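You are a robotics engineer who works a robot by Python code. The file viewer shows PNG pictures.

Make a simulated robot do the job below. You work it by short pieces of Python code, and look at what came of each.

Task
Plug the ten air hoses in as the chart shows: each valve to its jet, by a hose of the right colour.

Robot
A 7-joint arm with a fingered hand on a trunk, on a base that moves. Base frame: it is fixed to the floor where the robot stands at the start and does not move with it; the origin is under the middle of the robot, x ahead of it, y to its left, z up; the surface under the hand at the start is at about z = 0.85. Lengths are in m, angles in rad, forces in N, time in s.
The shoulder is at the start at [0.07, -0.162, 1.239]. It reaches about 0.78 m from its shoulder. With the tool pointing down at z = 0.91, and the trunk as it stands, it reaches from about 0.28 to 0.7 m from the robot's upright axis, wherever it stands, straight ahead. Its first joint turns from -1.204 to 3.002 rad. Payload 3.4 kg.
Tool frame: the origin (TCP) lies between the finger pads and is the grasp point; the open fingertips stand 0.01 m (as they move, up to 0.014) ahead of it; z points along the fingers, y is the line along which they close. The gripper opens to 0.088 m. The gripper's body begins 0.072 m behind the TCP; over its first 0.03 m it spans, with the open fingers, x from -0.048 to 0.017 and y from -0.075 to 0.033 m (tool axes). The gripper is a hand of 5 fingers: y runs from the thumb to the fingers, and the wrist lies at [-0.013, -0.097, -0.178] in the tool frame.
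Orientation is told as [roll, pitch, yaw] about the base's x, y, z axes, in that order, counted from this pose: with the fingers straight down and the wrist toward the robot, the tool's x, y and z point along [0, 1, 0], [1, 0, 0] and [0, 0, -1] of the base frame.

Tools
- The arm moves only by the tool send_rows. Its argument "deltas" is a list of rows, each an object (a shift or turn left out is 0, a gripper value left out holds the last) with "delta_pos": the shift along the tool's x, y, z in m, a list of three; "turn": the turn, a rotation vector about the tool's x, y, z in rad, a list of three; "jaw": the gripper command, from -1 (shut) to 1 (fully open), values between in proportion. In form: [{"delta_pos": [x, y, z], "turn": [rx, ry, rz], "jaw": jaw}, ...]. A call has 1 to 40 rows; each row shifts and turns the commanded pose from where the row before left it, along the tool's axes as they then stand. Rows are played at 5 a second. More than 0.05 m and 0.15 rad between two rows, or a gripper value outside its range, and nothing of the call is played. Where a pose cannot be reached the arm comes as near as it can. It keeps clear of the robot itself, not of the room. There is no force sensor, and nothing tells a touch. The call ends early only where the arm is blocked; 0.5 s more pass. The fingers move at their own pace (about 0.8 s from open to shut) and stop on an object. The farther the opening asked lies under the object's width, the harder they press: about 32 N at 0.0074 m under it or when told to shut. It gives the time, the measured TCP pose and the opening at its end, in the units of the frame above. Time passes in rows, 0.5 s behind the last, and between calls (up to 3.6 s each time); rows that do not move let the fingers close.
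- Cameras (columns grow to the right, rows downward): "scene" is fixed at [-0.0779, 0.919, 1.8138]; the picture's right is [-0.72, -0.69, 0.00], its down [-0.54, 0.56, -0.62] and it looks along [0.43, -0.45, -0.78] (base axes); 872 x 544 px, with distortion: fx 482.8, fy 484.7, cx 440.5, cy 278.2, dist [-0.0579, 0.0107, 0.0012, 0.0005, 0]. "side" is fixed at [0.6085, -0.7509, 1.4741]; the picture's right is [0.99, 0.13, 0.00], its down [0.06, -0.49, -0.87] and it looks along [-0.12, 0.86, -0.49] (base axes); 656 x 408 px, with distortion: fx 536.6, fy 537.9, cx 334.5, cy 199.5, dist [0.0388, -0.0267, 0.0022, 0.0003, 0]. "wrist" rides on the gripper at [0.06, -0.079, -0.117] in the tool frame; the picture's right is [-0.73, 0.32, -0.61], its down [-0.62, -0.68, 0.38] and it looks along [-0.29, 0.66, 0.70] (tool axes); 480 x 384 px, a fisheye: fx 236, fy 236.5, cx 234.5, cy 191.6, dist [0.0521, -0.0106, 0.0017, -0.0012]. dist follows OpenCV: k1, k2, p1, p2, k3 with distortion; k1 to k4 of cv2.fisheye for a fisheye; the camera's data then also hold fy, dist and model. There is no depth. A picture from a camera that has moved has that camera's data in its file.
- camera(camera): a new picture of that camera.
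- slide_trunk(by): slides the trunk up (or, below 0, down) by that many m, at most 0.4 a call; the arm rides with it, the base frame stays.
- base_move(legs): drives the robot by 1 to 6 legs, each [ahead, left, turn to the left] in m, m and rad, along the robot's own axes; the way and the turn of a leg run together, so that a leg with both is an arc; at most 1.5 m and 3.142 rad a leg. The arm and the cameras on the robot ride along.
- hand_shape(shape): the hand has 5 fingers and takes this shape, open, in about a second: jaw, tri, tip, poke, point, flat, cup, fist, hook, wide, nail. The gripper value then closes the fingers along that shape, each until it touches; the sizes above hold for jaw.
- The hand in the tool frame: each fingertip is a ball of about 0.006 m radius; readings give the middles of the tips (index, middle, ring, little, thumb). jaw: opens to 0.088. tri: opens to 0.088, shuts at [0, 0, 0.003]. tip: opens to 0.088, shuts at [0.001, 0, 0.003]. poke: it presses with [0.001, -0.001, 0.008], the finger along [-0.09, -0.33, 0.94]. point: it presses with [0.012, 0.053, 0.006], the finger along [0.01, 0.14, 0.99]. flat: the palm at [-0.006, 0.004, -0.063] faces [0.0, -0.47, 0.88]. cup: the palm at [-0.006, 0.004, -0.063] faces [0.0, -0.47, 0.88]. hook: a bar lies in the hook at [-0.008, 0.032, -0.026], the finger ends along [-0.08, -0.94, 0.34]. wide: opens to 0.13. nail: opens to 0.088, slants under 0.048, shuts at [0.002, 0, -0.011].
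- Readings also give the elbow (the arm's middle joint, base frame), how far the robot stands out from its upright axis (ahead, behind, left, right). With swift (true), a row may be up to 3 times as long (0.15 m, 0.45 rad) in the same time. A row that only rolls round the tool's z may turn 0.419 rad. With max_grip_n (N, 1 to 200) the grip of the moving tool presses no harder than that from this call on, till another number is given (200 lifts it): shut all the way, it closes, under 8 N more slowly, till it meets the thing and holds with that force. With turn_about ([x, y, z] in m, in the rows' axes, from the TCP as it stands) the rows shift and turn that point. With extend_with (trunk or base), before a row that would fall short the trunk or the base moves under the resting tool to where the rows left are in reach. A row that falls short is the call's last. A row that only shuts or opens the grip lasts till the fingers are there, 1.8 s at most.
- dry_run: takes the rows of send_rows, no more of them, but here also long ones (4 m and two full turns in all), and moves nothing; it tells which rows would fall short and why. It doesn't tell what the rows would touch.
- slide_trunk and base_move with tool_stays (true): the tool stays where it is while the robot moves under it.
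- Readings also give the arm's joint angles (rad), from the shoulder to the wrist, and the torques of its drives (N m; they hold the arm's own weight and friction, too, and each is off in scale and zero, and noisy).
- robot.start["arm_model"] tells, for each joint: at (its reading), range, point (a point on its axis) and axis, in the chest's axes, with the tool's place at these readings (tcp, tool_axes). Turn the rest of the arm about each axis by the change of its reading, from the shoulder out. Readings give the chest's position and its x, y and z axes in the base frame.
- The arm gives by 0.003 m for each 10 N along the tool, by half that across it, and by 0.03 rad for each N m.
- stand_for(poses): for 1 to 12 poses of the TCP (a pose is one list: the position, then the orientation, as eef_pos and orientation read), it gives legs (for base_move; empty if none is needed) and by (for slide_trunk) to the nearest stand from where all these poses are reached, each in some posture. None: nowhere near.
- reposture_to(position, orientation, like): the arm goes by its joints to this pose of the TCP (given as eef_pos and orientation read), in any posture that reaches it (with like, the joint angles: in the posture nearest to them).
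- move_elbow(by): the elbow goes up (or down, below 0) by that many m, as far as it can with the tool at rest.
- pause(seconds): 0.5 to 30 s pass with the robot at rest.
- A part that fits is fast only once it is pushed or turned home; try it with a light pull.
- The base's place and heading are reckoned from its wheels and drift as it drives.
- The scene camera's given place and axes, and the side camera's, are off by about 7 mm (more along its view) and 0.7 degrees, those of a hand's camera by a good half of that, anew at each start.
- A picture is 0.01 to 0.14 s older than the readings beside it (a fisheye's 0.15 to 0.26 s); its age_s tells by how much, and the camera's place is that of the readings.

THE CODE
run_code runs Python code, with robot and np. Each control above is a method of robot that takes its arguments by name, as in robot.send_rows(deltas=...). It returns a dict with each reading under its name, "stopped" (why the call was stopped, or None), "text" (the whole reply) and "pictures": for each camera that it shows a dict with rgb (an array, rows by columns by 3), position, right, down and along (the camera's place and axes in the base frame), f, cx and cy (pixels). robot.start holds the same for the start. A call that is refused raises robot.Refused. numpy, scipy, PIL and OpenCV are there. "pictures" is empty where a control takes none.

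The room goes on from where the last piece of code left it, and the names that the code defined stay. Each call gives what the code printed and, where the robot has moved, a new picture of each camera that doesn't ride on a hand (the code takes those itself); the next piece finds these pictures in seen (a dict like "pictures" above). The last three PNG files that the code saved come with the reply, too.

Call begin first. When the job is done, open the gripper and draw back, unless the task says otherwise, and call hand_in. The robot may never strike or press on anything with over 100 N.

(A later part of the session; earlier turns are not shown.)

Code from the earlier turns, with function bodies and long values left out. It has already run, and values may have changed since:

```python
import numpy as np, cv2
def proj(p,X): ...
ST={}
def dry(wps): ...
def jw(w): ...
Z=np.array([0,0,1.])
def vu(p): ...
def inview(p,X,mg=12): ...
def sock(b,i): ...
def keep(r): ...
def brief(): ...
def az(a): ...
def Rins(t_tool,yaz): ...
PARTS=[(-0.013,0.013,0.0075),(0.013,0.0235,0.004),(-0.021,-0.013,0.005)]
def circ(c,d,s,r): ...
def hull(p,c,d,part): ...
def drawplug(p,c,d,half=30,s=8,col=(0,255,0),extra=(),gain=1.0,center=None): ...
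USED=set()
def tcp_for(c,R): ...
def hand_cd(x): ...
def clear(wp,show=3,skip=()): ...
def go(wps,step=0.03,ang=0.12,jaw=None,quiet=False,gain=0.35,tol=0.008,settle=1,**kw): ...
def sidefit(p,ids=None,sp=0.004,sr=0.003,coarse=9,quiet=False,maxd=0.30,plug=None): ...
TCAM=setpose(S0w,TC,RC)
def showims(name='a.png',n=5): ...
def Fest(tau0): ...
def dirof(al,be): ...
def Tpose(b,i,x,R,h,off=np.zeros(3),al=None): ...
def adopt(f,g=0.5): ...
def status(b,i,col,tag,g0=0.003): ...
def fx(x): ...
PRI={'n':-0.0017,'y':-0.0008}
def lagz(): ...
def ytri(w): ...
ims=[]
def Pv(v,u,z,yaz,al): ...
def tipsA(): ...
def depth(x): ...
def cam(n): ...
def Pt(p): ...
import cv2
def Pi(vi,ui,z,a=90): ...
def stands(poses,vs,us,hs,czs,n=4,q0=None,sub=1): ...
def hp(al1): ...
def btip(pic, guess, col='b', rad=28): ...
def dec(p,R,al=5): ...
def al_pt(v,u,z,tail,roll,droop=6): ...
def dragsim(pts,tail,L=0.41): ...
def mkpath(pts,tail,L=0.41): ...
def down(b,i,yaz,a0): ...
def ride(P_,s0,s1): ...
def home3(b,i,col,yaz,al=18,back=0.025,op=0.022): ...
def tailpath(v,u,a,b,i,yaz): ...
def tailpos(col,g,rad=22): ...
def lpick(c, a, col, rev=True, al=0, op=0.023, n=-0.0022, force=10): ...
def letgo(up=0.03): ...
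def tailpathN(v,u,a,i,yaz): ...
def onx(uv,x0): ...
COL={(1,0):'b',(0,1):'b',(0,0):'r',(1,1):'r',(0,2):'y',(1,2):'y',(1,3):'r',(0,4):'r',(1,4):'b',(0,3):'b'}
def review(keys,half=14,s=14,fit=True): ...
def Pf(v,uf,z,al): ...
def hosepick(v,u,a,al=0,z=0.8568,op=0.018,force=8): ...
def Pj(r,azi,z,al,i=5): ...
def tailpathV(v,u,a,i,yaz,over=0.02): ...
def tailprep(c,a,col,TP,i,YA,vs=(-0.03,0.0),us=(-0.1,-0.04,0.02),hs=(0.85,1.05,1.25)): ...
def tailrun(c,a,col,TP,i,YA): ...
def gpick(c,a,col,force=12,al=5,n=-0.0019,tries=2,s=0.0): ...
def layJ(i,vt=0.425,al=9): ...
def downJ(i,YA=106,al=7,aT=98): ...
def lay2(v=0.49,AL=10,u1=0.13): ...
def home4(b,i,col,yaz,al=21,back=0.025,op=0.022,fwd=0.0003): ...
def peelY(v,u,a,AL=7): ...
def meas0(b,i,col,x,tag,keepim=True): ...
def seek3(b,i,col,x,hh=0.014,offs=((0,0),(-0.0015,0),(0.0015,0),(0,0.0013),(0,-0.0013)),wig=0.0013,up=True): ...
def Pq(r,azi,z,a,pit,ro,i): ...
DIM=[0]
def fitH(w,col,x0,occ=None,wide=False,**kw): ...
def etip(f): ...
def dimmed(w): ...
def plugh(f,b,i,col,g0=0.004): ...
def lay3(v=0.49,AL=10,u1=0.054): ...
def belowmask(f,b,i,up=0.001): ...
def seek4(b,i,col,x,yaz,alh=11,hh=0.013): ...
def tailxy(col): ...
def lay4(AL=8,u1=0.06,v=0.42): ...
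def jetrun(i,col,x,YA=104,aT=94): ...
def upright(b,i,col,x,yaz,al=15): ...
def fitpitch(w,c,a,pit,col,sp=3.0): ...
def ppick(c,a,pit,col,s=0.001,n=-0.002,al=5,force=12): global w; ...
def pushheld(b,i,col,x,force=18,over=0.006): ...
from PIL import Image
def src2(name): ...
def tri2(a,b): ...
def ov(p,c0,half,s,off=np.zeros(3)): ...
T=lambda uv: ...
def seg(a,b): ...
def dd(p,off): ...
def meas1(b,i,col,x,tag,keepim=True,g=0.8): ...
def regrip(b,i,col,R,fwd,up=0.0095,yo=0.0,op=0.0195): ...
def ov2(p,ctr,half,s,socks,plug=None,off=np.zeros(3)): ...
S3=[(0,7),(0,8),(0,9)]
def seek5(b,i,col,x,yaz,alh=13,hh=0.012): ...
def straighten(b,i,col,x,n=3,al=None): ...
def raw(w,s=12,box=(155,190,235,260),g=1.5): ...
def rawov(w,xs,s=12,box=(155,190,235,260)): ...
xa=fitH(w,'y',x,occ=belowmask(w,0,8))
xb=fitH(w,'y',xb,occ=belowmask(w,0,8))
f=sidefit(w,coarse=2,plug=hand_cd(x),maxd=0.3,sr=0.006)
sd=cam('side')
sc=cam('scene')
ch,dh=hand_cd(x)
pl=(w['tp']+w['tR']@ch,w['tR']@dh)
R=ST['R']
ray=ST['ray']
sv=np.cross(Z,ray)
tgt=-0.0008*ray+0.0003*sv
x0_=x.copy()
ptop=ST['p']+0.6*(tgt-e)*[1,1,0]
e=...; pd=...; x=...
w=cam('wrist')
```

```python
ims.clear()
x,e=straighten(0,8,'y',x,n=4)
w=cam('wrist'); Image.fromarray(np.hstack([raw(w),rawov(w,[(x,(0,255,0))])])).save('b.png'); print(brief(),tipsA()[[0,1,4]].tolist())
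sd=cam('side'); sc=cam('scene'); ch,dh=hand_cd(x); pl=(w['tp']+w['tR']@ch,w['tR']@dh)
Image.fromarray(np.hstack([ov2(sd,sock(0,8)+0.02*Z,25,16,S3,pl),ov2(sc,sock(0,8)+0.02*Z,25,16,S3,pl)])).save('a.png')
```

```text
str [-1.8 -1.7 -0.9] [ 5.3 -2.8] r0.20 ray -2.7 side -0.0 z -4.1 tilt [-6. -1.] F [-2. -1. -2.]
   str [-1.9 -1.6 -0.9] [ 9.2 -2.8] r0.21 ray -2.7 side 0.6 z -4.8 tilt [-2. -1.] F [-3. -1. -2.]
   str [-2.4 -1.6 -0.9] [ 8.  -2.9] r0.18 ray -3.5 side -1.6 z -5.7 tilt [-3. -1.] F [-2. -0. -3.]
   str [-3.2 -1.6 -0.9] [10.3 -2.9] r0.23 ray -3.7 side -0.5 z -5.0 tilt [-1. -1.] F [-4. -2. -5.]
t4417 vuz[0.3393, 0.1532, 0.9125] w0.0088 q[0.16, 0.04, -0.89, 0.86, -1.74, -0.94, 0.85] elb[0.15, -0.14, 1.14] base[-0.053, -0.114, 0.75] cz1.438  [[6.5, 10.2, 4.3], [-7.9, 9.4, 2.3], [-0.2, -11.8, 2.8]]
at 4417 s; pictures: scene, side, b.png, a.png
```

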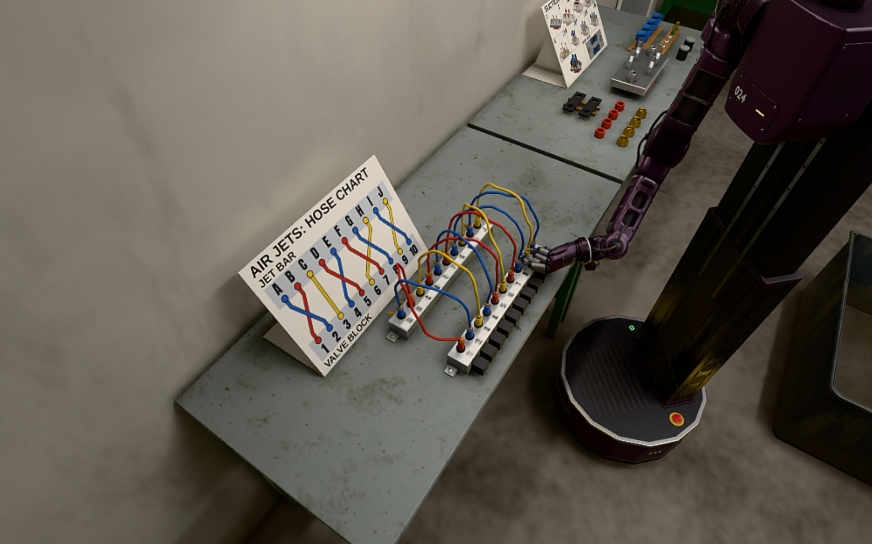

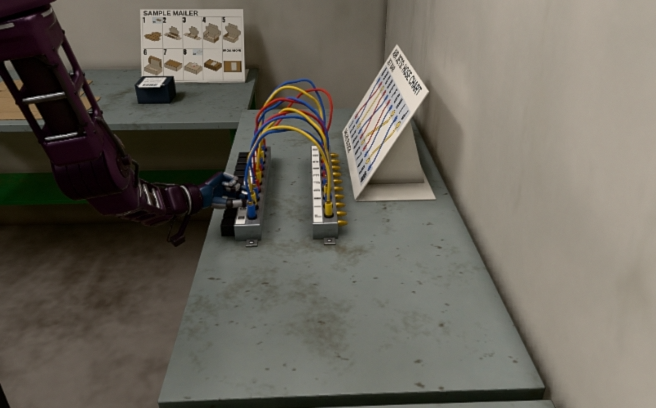

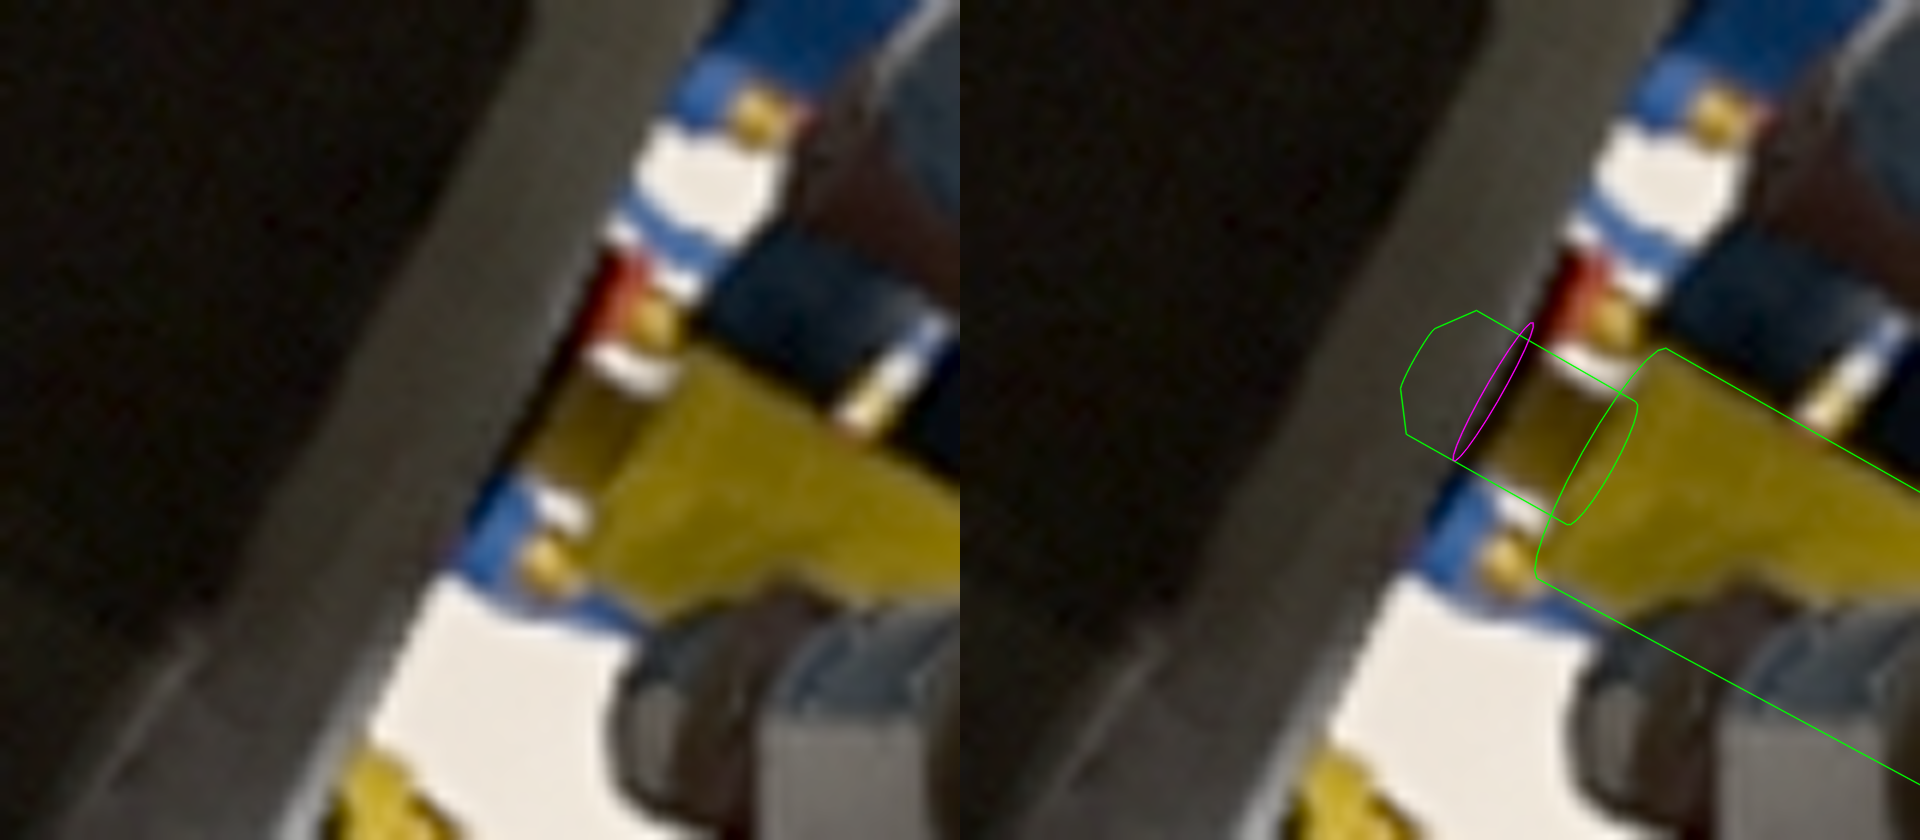

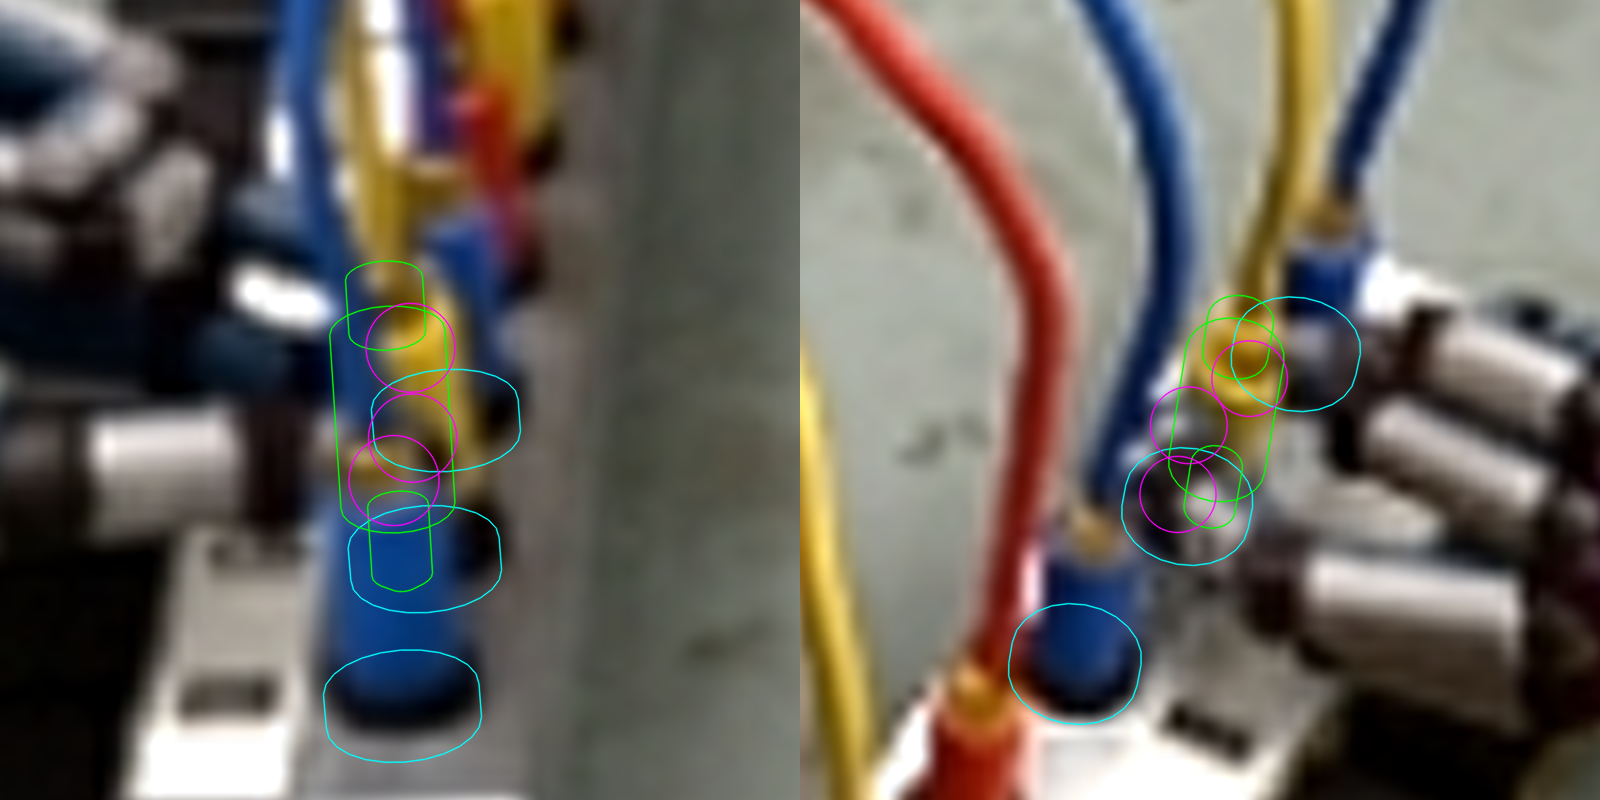

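```python
ims.clear(); R=ST['R']
pd=ST['p']+0.0018*ray
for k in range(3):
    go([(pd,R)]+[(pd+0.0013*az(t),R) for t in np.arange(6)*(72 if k%2==0 else -72)+30]+[(pd,R)],step=0.004,quiet=True,gain=0,settle=2)
    x,e=meas0(0,8,'y',x,'wig')
    if e[2]<-0.0068 or Fest(ST['tau0'])[2]<-9 or x[0]<-0.0055 or ST['he']>0.34: break
    pd=pd-0.001*Z
w=cam('wrist'); Image.fromarray(np.hstack([raw(w),rawov(w,[(x,(0,255,0))])])).save('b.png'); print(brief(),tipsA()[[0,1,4]].tolist())
sd=cam('side'); sc=cam('scene'); ch,dh=hand_cd(x); pl=(w['tp']+w['tR']@ch,w['tR']@dh)
Image.fromarray(np.hstack([ov2(sd,sock(0,8)+0.02*Z,25,16,S3,pl),ov2(sc,sock(0,8)+0.02*Z,25,16,S3,pl)])).save('a.png')
```

```text
wig [-3.2 -1.5 -0.9] [10.9 -3. ] r0.25 ray -1.6 side -0.8 z -5.7 tilt [-0. -1.] F [-3. -1. -5.]
   wig [-3.1 -1.4 -1. ] [11.7 -3. ] r0.20 ray -1.4 side -0.8 z -6.2 tilt [ 0. -1.] F [-2. -2. -5.]
   wig [-3.2 -1.4 -1. ] [11.2 -3. ] r0.20 ray -1.8 side -1.1 z -6.5 tilt [-0. -1.] F [-1. -0. -5.]
t4424 vuz[0.341, 0.1539, 0.9112] w0.0072 q[0.16, 0.04, -0.9, 0.84, -1.74, -0.94, 0.86] elb[0.15, -0.13, 1.13] base[-0.053, -0.114, 0.75] cz1.438  [[5.6, 8.5, 3.7], [-6.6, 9.9, 2.9], [-0.9, -12.1, 4.0]]
at 4424 s; pictures: scene, side, b.png, a.png
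```

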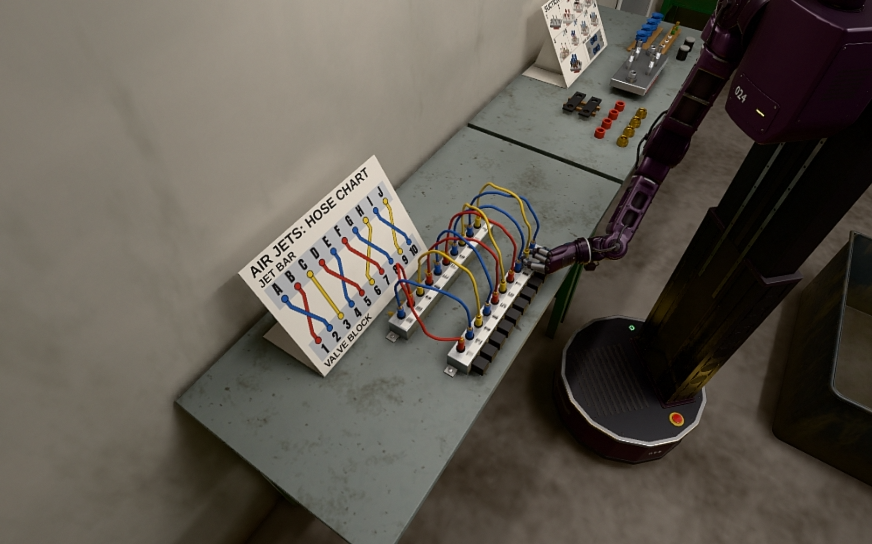

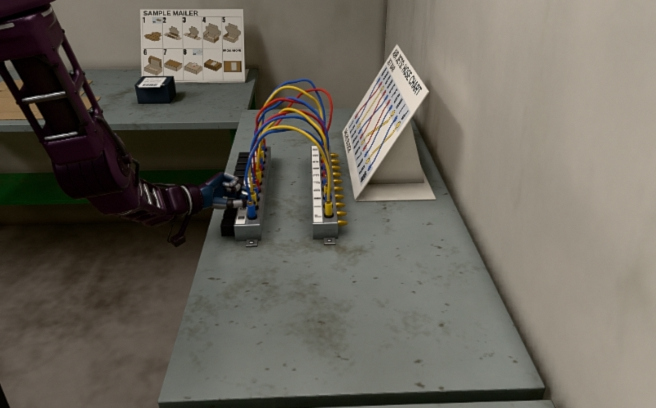

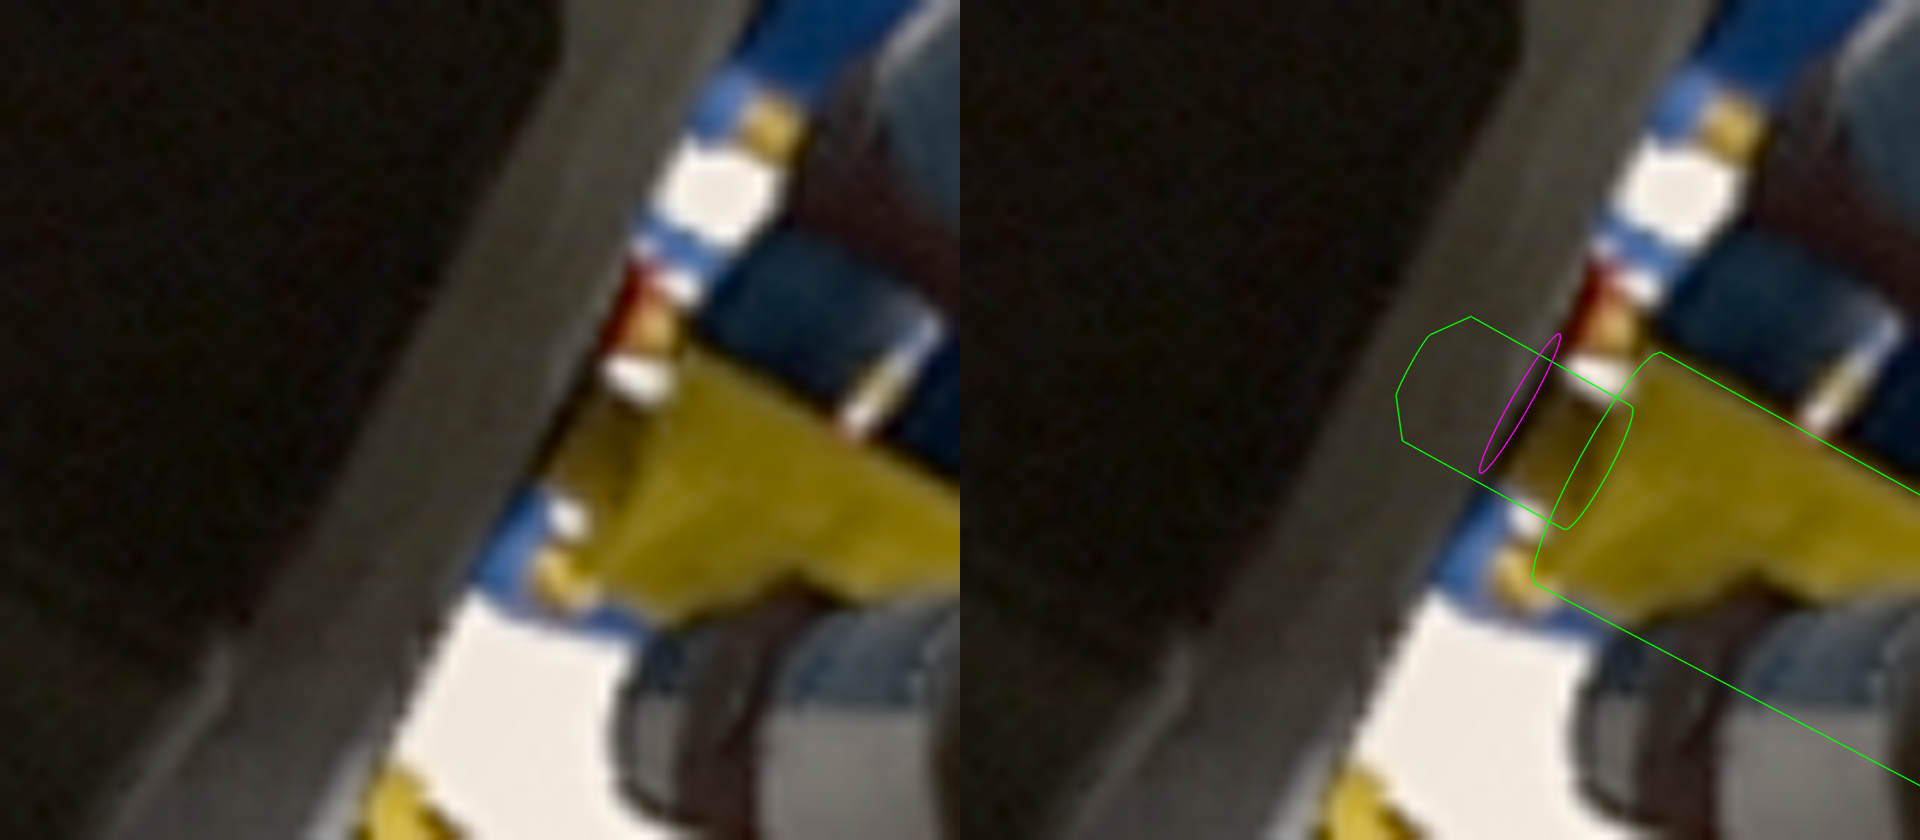

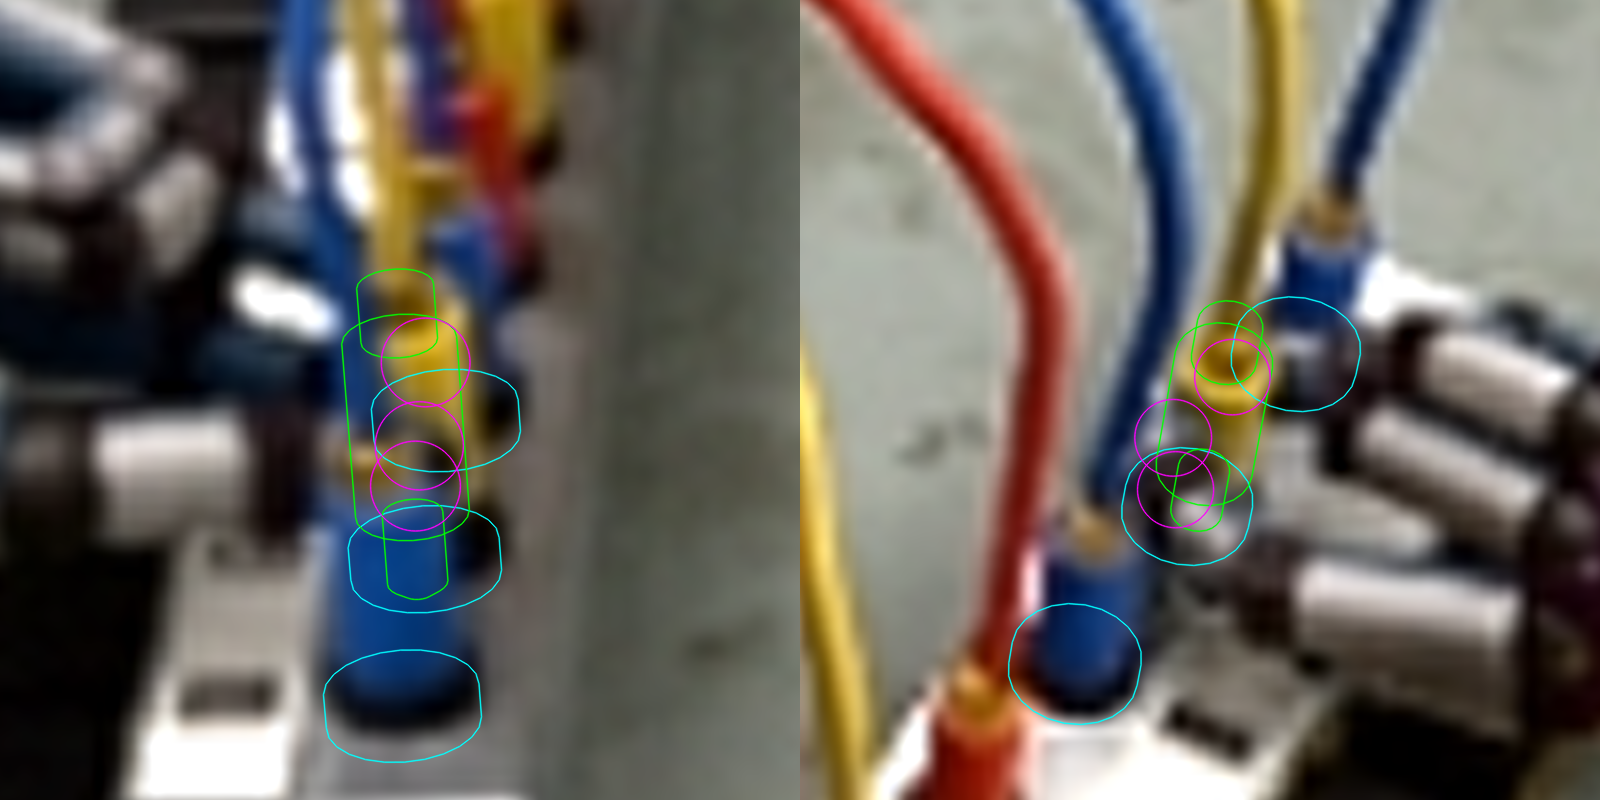

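```python
ims.clear(); R=ST['R']
pd=ST['p']-0.001*Z+0.0005*ray
for k in range(4):
    go([(pd,R)]+[(pd+0.001*az(t),R) for t in np.arange(5)*(90 if k%2==0 else -90)+30]+[(pd,R)],step=0.004,quiet=True,gain=0,settle=2,max_grip_n=16)
    x,e=meas0(0,8,'y',x,'wig')
    if e[2]<-0.0102 or Fest(ST['tau0'])[2]<-15 or x[0]<-0.0055 or ST['he']>0.36 or abs(x[1]+0.0015)>0.0025: break
    pd=pd-0.0016*Z
w=cam('wrist'); Image.fromarray(np.hstack([raw(w),rawov(w,[(x,(0,255,0))])])).save('b.png'); print(brief(),tipsA()[[0,1,4]].tolist(),lagz())
```

```text
wig [-3.7 -1.6 -1. ] [10.5 -3.2] r0.19 ray -1.9 side -0.6 z -8.2 tilt [-1. -1.] F [-1. -0. -5.]
   wig [-4.3 -1.5 -1.1] [13.9 -3.3] r0.18 ray -0.9 side -0.1 z -7.9 tilt [ 3. -1.] F [-2. -1. -8.]
   wig [-4.3 -1.7 -1.1] [10.4 -3.3] r0.06 ray -1.7 side -0.2 z -10.2 tilt [-1. -1.] F [-1.  0. -7.]
t4429 vuz[0.3413, 0.1556, 0.9065] w0.0070 q[0.18, 0.02, -0.91, 0.79, -1.74, -0.95, 0.9] elb[0.15, -0.13, 1.14] base[-0.053, -0.114, 0.75] cz1.438  [[5.6, 8.5, 3.7], [-8.7, 9.6, 2.4], [-1.0, -11.9, 3.1]] 0.001899026943974258
at 4429 s; pictures: scene, side, b.png
```

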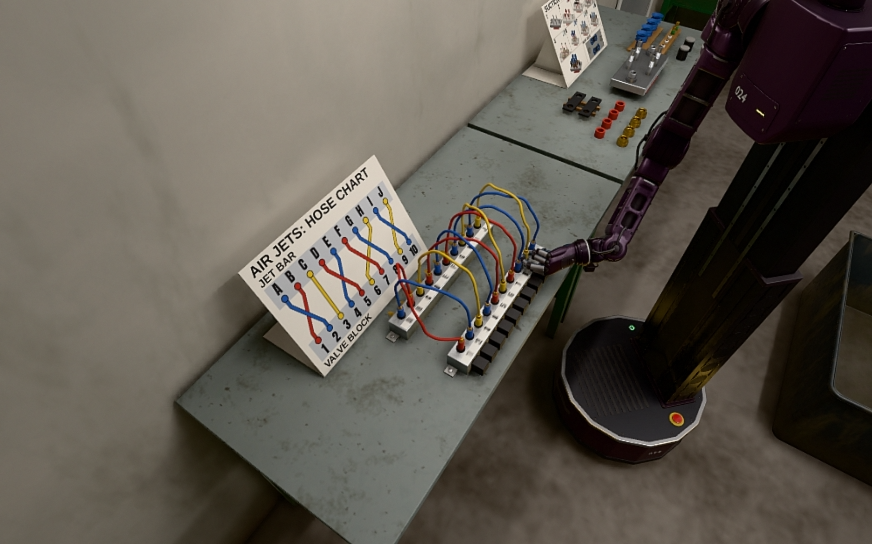

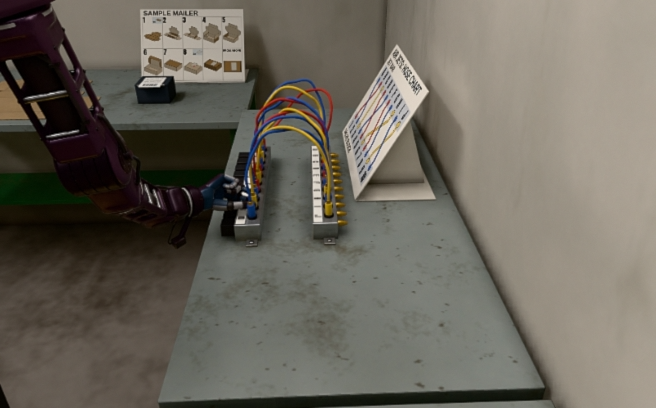

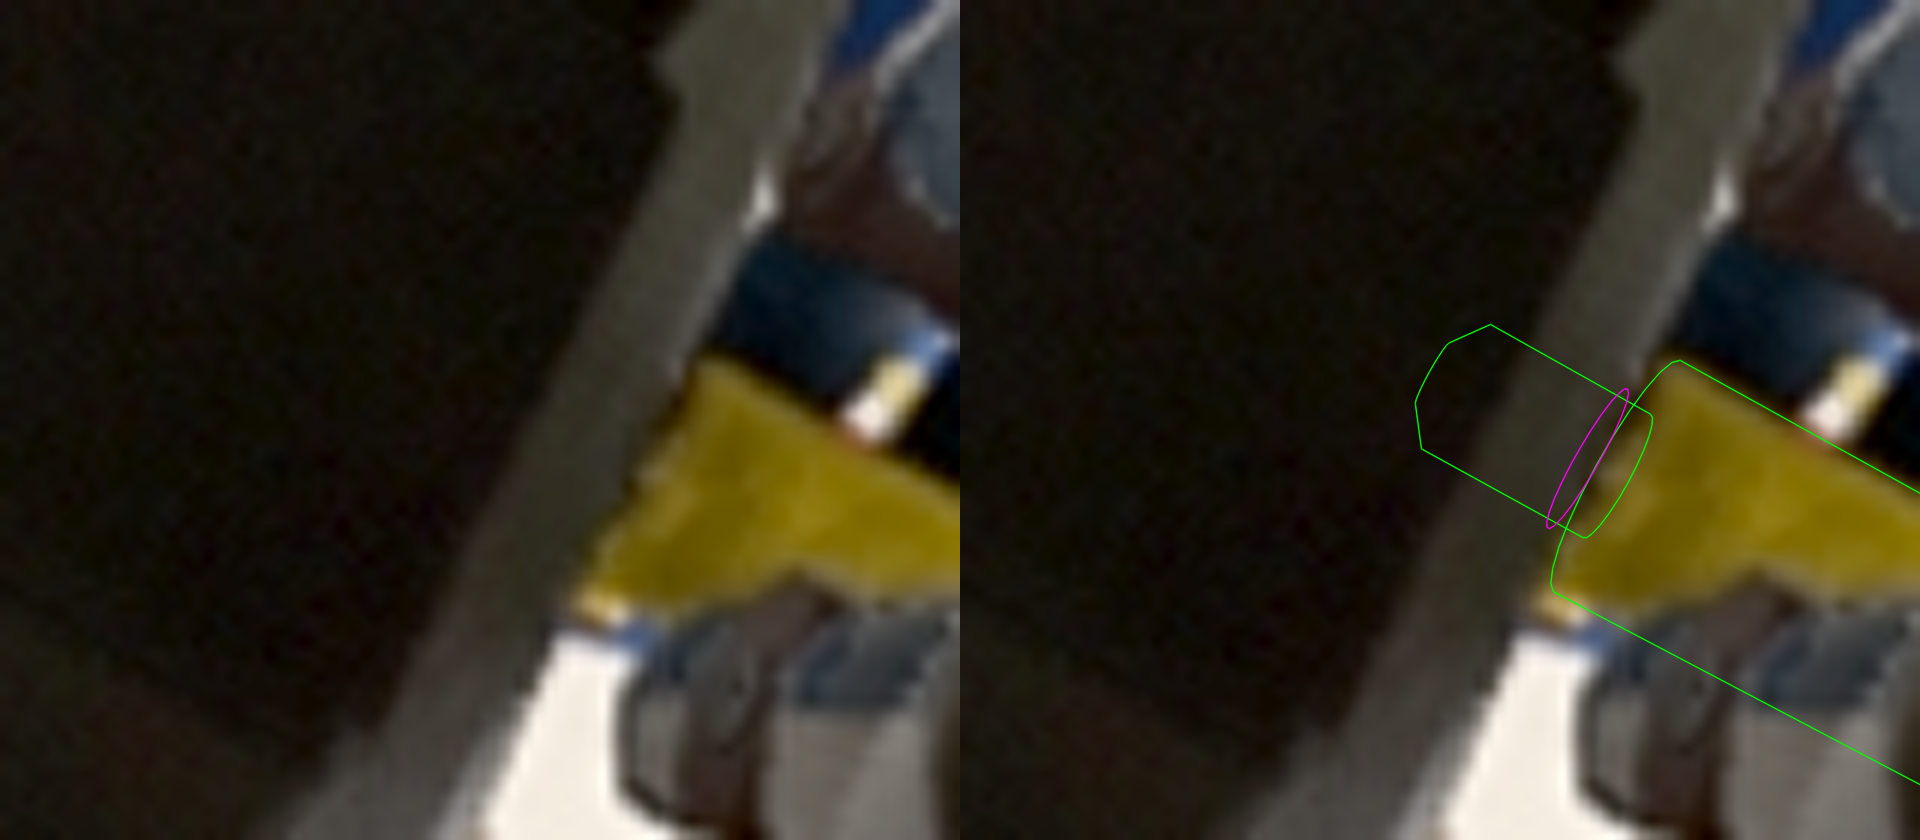

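```python
ims.clear(); DIM[0]=135
go([(ST['p']+0.002*Z,ST['R'])],step=0.003,quiet=True,gain=0,settle=1)
ch,dh=hand_cd(x); cW=ST['mp']+ST['mR']@ch if 'mp' in ST else ST['p']+ST['R']@ch; cW[2]=sock(0,8)[2]+0.0145; print(vu(cW)-vu(sock(0,8)))
keep(robot.send_rows(deltas=[{'jaw':jw(v_)} for v_ in (0.013,0.0185)]+[{}],max_grip_n=12))
R=Rins(dirof(np.radians(19),0),91); zh=R[:,2]*[1,1,0]; zh/=np.linalg.norm(zh)
go([(tcp_for(cW+0.0038*Z+0.0012*zh+0.0008*R[:,1],R),R)],step=0.003,ang=0.04,quiet=True,gain=0,settle=3)
g,f,good,rel=status(0,8,'y','open',0.002)
keep(robot.send_rows(deltas=[{'jaw':-1},{'jaw':-1},{}],max_grip_n=7)); ST['tau0']=np.array(ST['r']['joint torques'])
w=cam('wrist'); PRI['n']=-0.001; PRI['y']=ytri(w)/1000+0.0003; PRI['be']=-0.03
x=fitH(w,'y',np.array([0.003,-0.001,PRI['y'],np.radians(18),-0.03]),occ=belowmask(w,0,8),wide=True,sn=0.002); x,e=meas0(0,8,'y',x,'regrip'); print(depth(x),tipsA()[[0,1,4]].tolist())
if -0.003<x[1]<0.0008:
    g=pushheld(0,8,'y',x,over=0.008)
    if g<0.0016:
        go([(ST['p']+0.0055*Z,ST['R'])],step=0.003,quiet=True,gain=0,settle=3); r_=status(0,8,'y','pull',0.001); go([(ST['p']-0.004*Z,ST['R'])],quiet=True,gain=0,settle=1)
showims('a.png'); print(brief())
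```

```text
[-0.0007 -0.0003  0.0145]
   open t4432.9 gap 0.5 r0.22 brass 180 rel [3.4 0.7 0.8] F [-0.  1. -1.] [[6.5, 15.5, 4.5], [0.3, -18.3, 3.0]] 53
   regrip [ 3.3 -1.7 -0.2] [16.2 -0.4] r0.16 ray -2.5 side 0.6 z -10.1 tilt [-3. -1.] F [0. 0. 0.]
[0.3 3.6 1.6] [[7.8, 10.6, 4.4], [-7.3, 9.9, 3.4], [0.5, -12.2, 3.6]]
   start t4434.8 gap 1.1 r0.23 brass 187 rel [ 2.8  0.4 -0.1] F [0. 0. 0.] [[7.8, 10.6, 4.4], [0.5, -12.2, 3.6]] 54
   push lag 4.1 t4436.9 gap -0.2 r0.24 brass 196 rel [-0.7  0.1 -0.5] F [  1.   1. -12.] [[6.9, 10.0, 3.1], [-2.8, -11.0, 1.9]] 42
   pull t4439.0 gap -0.3 r0.17 brass 207 rel [3.9 1.2 1. ] F [1. 2. 2.] [[7.8, 10.9, 4.1], [1.7, -12.4, 2.0]] 54
t4440 vuz[0.3411, 0.1548, 0.9122] w0.0071 q[0.1, 0.1, -0.81, 1.07, -1.55, -0.76, 0.65] elb[0.15, -0.16, 1.13] base[-0.053, -0.114, 0.75] cz1.438
at 4440 s; pictures: scene, side, a.png
```

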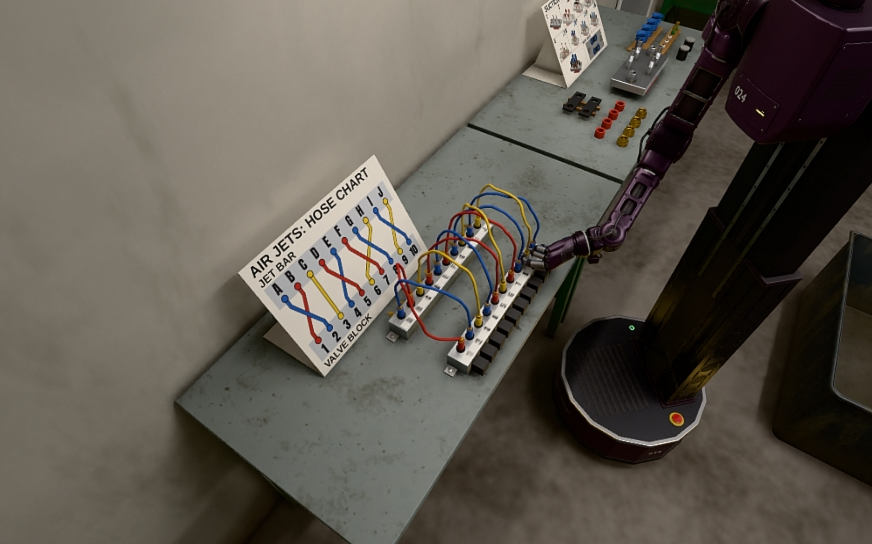

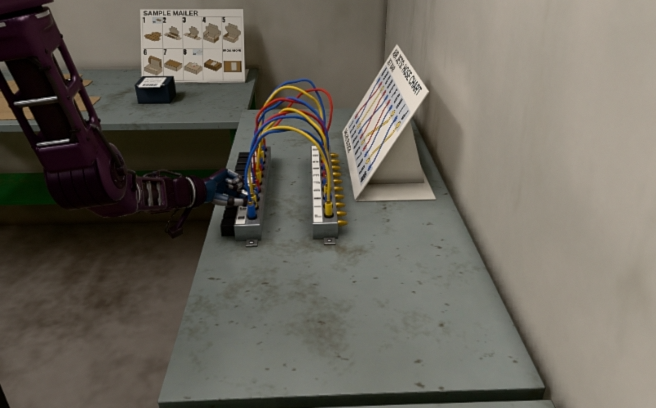

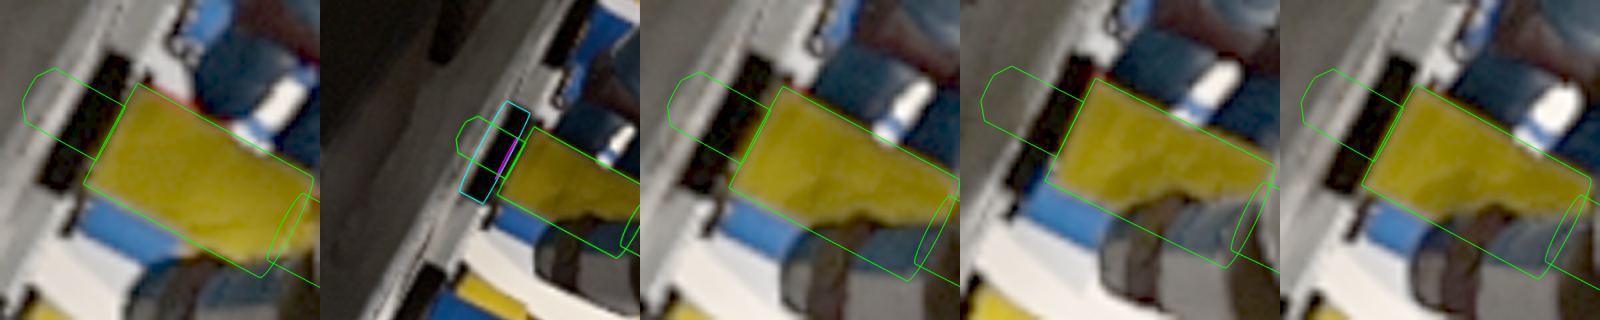

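```python
ims.clear(); R=ST['R']; p0=ST['p'].copy()
go([(p0+0.0085*Z,R)],step=0.003,quiet=True,gain=0,settle=3); g,f,good,rel=status(0,8,'y','pull',0.001)
go([(p0+0.002*Z,R)],step=0.003,quiet=True,gain=0,settle=1)
if g<0.001:
    keep(robot.send_rows(deltas=[{'jaw':jw(0.014)},{'jaw':jw(0.019)},{}],max_grip_n=12)); USED.add((0,8)); COL[(0,8)]='y'
    zh=R[:,2]*[1,1,0]; zh/=np.linalg.norm(zh)
    go([(ST['p']-0.01*zh+0.004*Z,R),(ST['p']-0.038*zh+0.014*Z,R)],step=0.008,quiet=True,settle=3); r_=status(0,8,'y','free',0.0)
showims('a.png'); print(brief())
w=cam('wrist'); Image.fromarray(w['rgb']).resize((1440,1152),Image.LANCZOS).save('wbig.png')
```

```text
pull t4441.0 gap 0.1 r0.21 brass 209 rel [7.5 0.8 1.2] F [2. 2. 6.] [[8.0, 9.8, 4.0], [4.4, -11.7, 3.8]] 61
   free t4445.7 gap -6.1 r0.61 brass 153 rel [ 9.6  1.8 43.9] F [-1.  1.  1.] [[8.2, 15.8, 4.0], [-0.1, -16.9, 3.3]] 45
t4446 vuz[0.3036, 0.1532, 0.9273] w0.0180 q[-0.0, 0.06, -0.78, 1.2, -1.56, -0.78, 0.52] elb[0.12, -0.17, 1.13] base[-0.053, -0.114, 0.75] cz1.438
at 4446 s; pictures: scene, side, a.png, wbig.png
```

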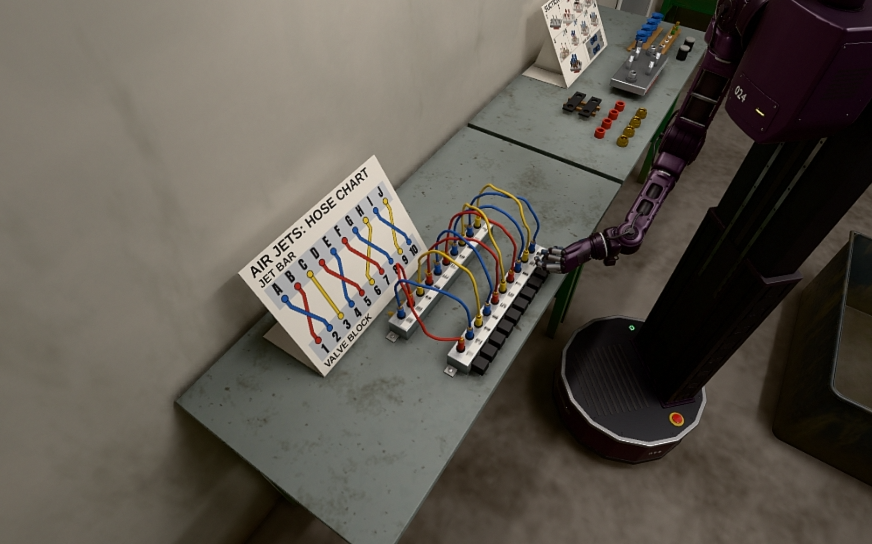

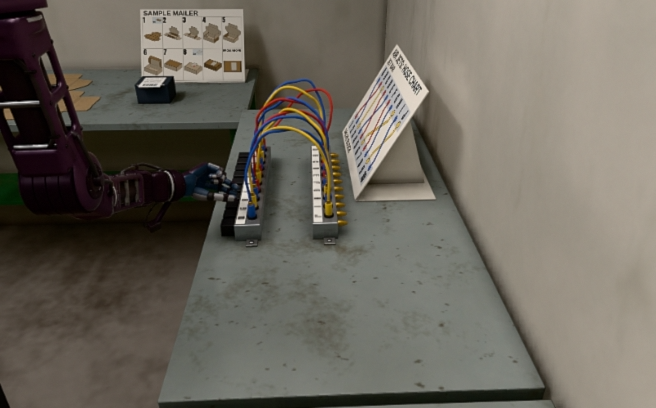

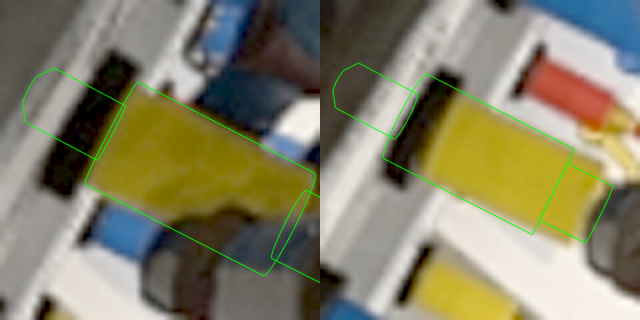

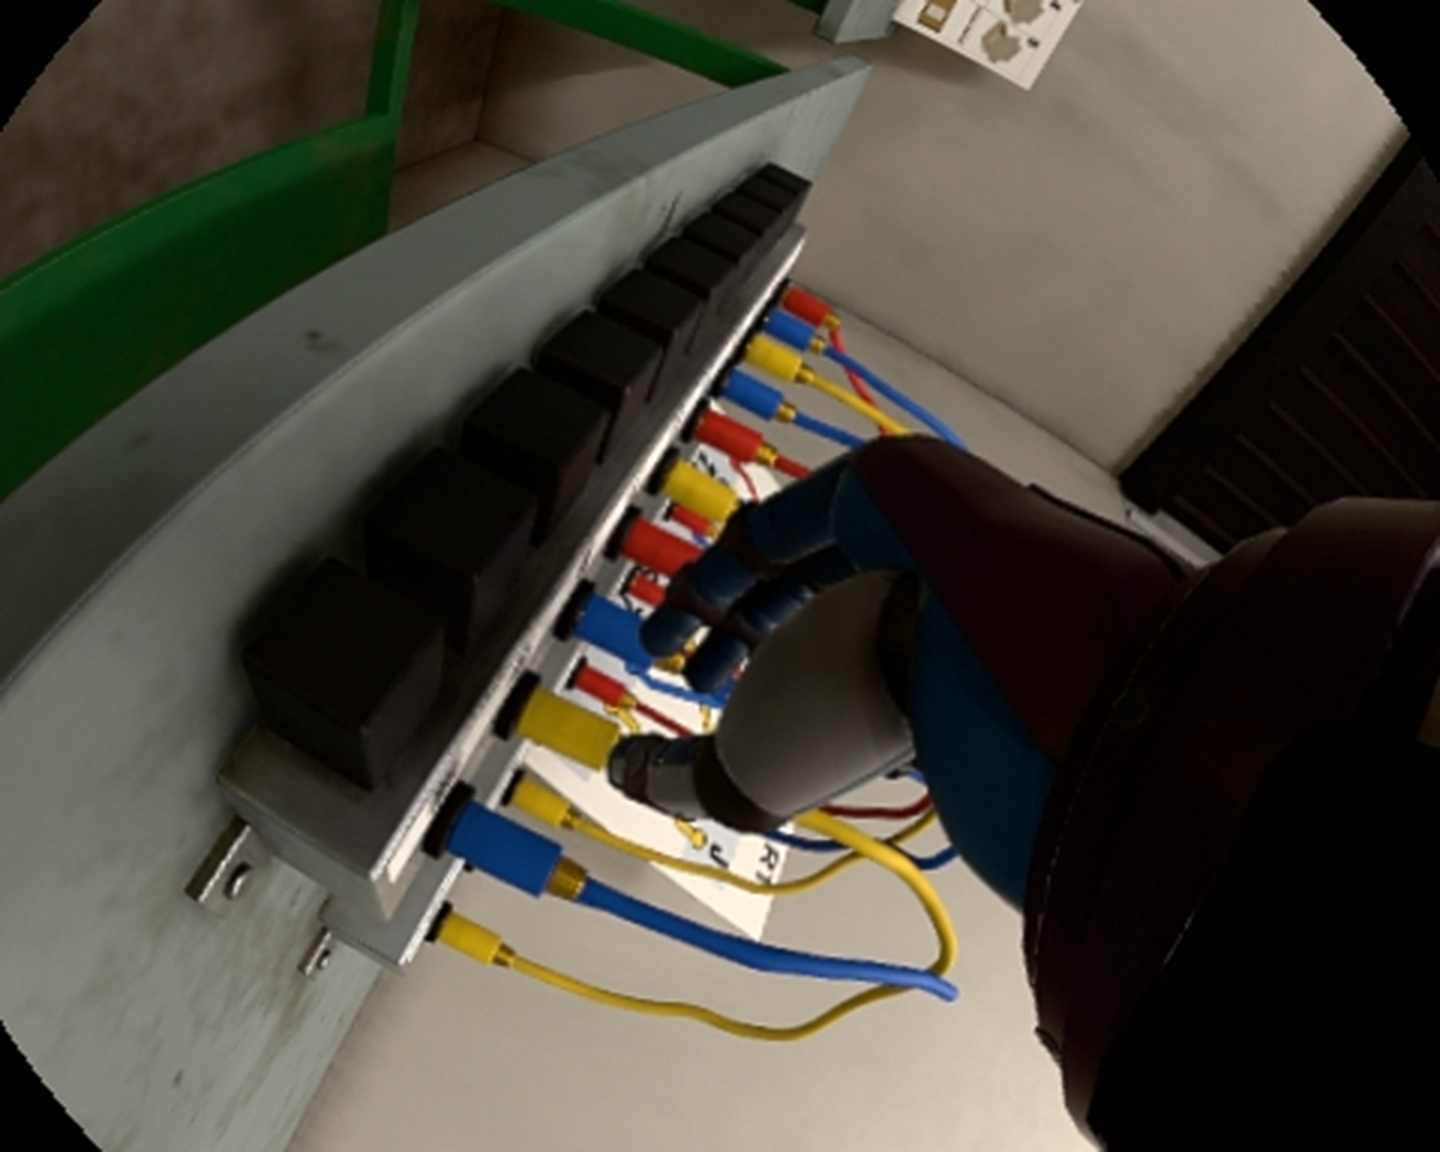

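```python
DIM[0]=0
print(sorted(COL.items()))
full=[Pv(0.295,0.154,0.93,90,19),Pv(0.295,0.23,0.93,90,19),Pv(0.295,0.306,0.93,90,19),Pv(0.295,0.382,0.93,90,19),Pv(0.295,0.458,0.93,90,19)]
clear(full,3); print(dry(full).split('fingertips')[0])
```

```text
[((0, 0), 'r'), ((0, 1), 'b'), ((0, 2), 'y'), ((0, 3), 'b'), ((0, 4), 'r'), ((0, 5), 'y'), ((0, 6), 'r'), ((0, 7), 'b'), ((0, 8), 'y'), ((0, 9), 'b'), ((1, 0), 'b'), ((1, 1), 'r'), ((1, 2), 'y'), ((1, 3), 'r'), ((1, 4), 'b'), ((1, 5), 'r'), ((1, 6), 'b'), ((1, 7), 'y'), ((1, 8), 'b'), ((1, 9), 'y')]
clear [('coil', 39, 'idip', '4/24'), ('valve', 46, 'thip', '4/24'), ('plug0_5', 50, 'thip', '12/24')]
would fall short: row 3, 4, 5 (row 3: the arm would meet the robot's body; short by 0.047 m and 0.0 rad; no clear posture reaches the last pose from here; it does with the base 0.071 m ahead and 0.071 to the left and the trunk moved by -0.3; with extend_with the robot looks for a place from which the rows are in reach)
at 4446 s; pictures: scene, side
```

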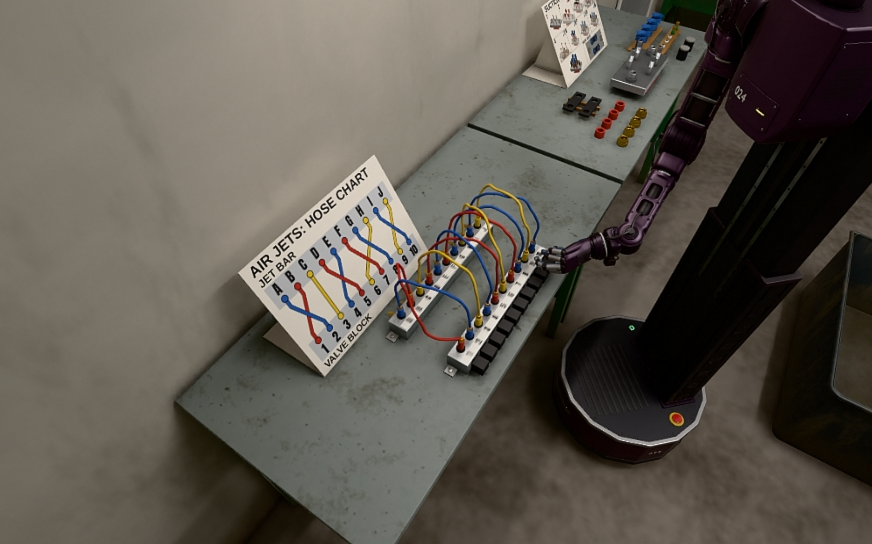

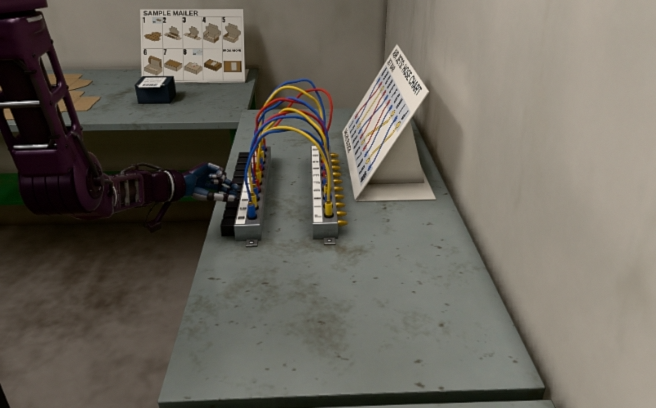

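```python
ims.clear()
P_=Pv(0.297,0.154,0.947,90,10); clear([(ST['p'],ST['R']),P_],3)
go([P_],step=0.01,quiet=True,settle=3)
def rev2(keys,name):
    w=cam('wrist'); f=sidefit(w,sp=0.008,sr=0.008,coarse=7,maxd=0.36)
    if f['fit'][1]>=40: adopt(f,0.8)
    L=[]
    for k in keys:
        if not inview(f,sock(*k),20): continue
        g,(c_,d_),e=plugh(f,*k,COL[k],0.0005); D=np.linalg.norm(sock(*k)-f['position']); print(k,COL[k],'gap %.1f'%(g*1000),'r%.2f'%e,'dist %.2f'%D)
        s=10 if D<0.2 else 16; half=160//s
        L.append(np.vstack([drawplug(f,c_,None,half,s,gain=1.6,center=sock(*k)+0.012*Z),drawplug(f,sock(*k)+0.013*Z,-Z,half,s,gain=1.6,center=sock(*k)+0.012*Z)]))
    Image.fromarray(np.hstack(L)).save(name); return w
w=rev2([(0,9),(0,8),(0,7),(1,9),(1,8),(1,7)],'a.png'); Image.fromarray(w['rgb']).resize((1440,1152),Image.LANCZOS).save('wbig.png')
```

```text
clear [('coil', 35, 'idip', '0/2'), ('valve', 36, 'thip', '0/2'), ('plug0_9', 38, 'thip', '0/2')]
sidefit n 146 good 135 shift [-1.1 -0.   0.1] rot [ 1.7 -1.1  5.5] sd [0.3 0.2 0.2] bias -0.09
(0, 9) b gap -0.1 r0.11 dist 0.19
(0, 8) y gap -0.5 r0.19 dist 0.21
(0, 7) b gap 0.1 r0.15 dist 0.22
(1, 9) y gap -0.3 r0.12 dist 0.35
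(1, 8) b gap 3.6 r0.46 dist 0.36
(1, 7) y gap -0.2 r0.10 dist 0.37
at 4448 s; pictures: scene, side, a.png, wbig.png
```

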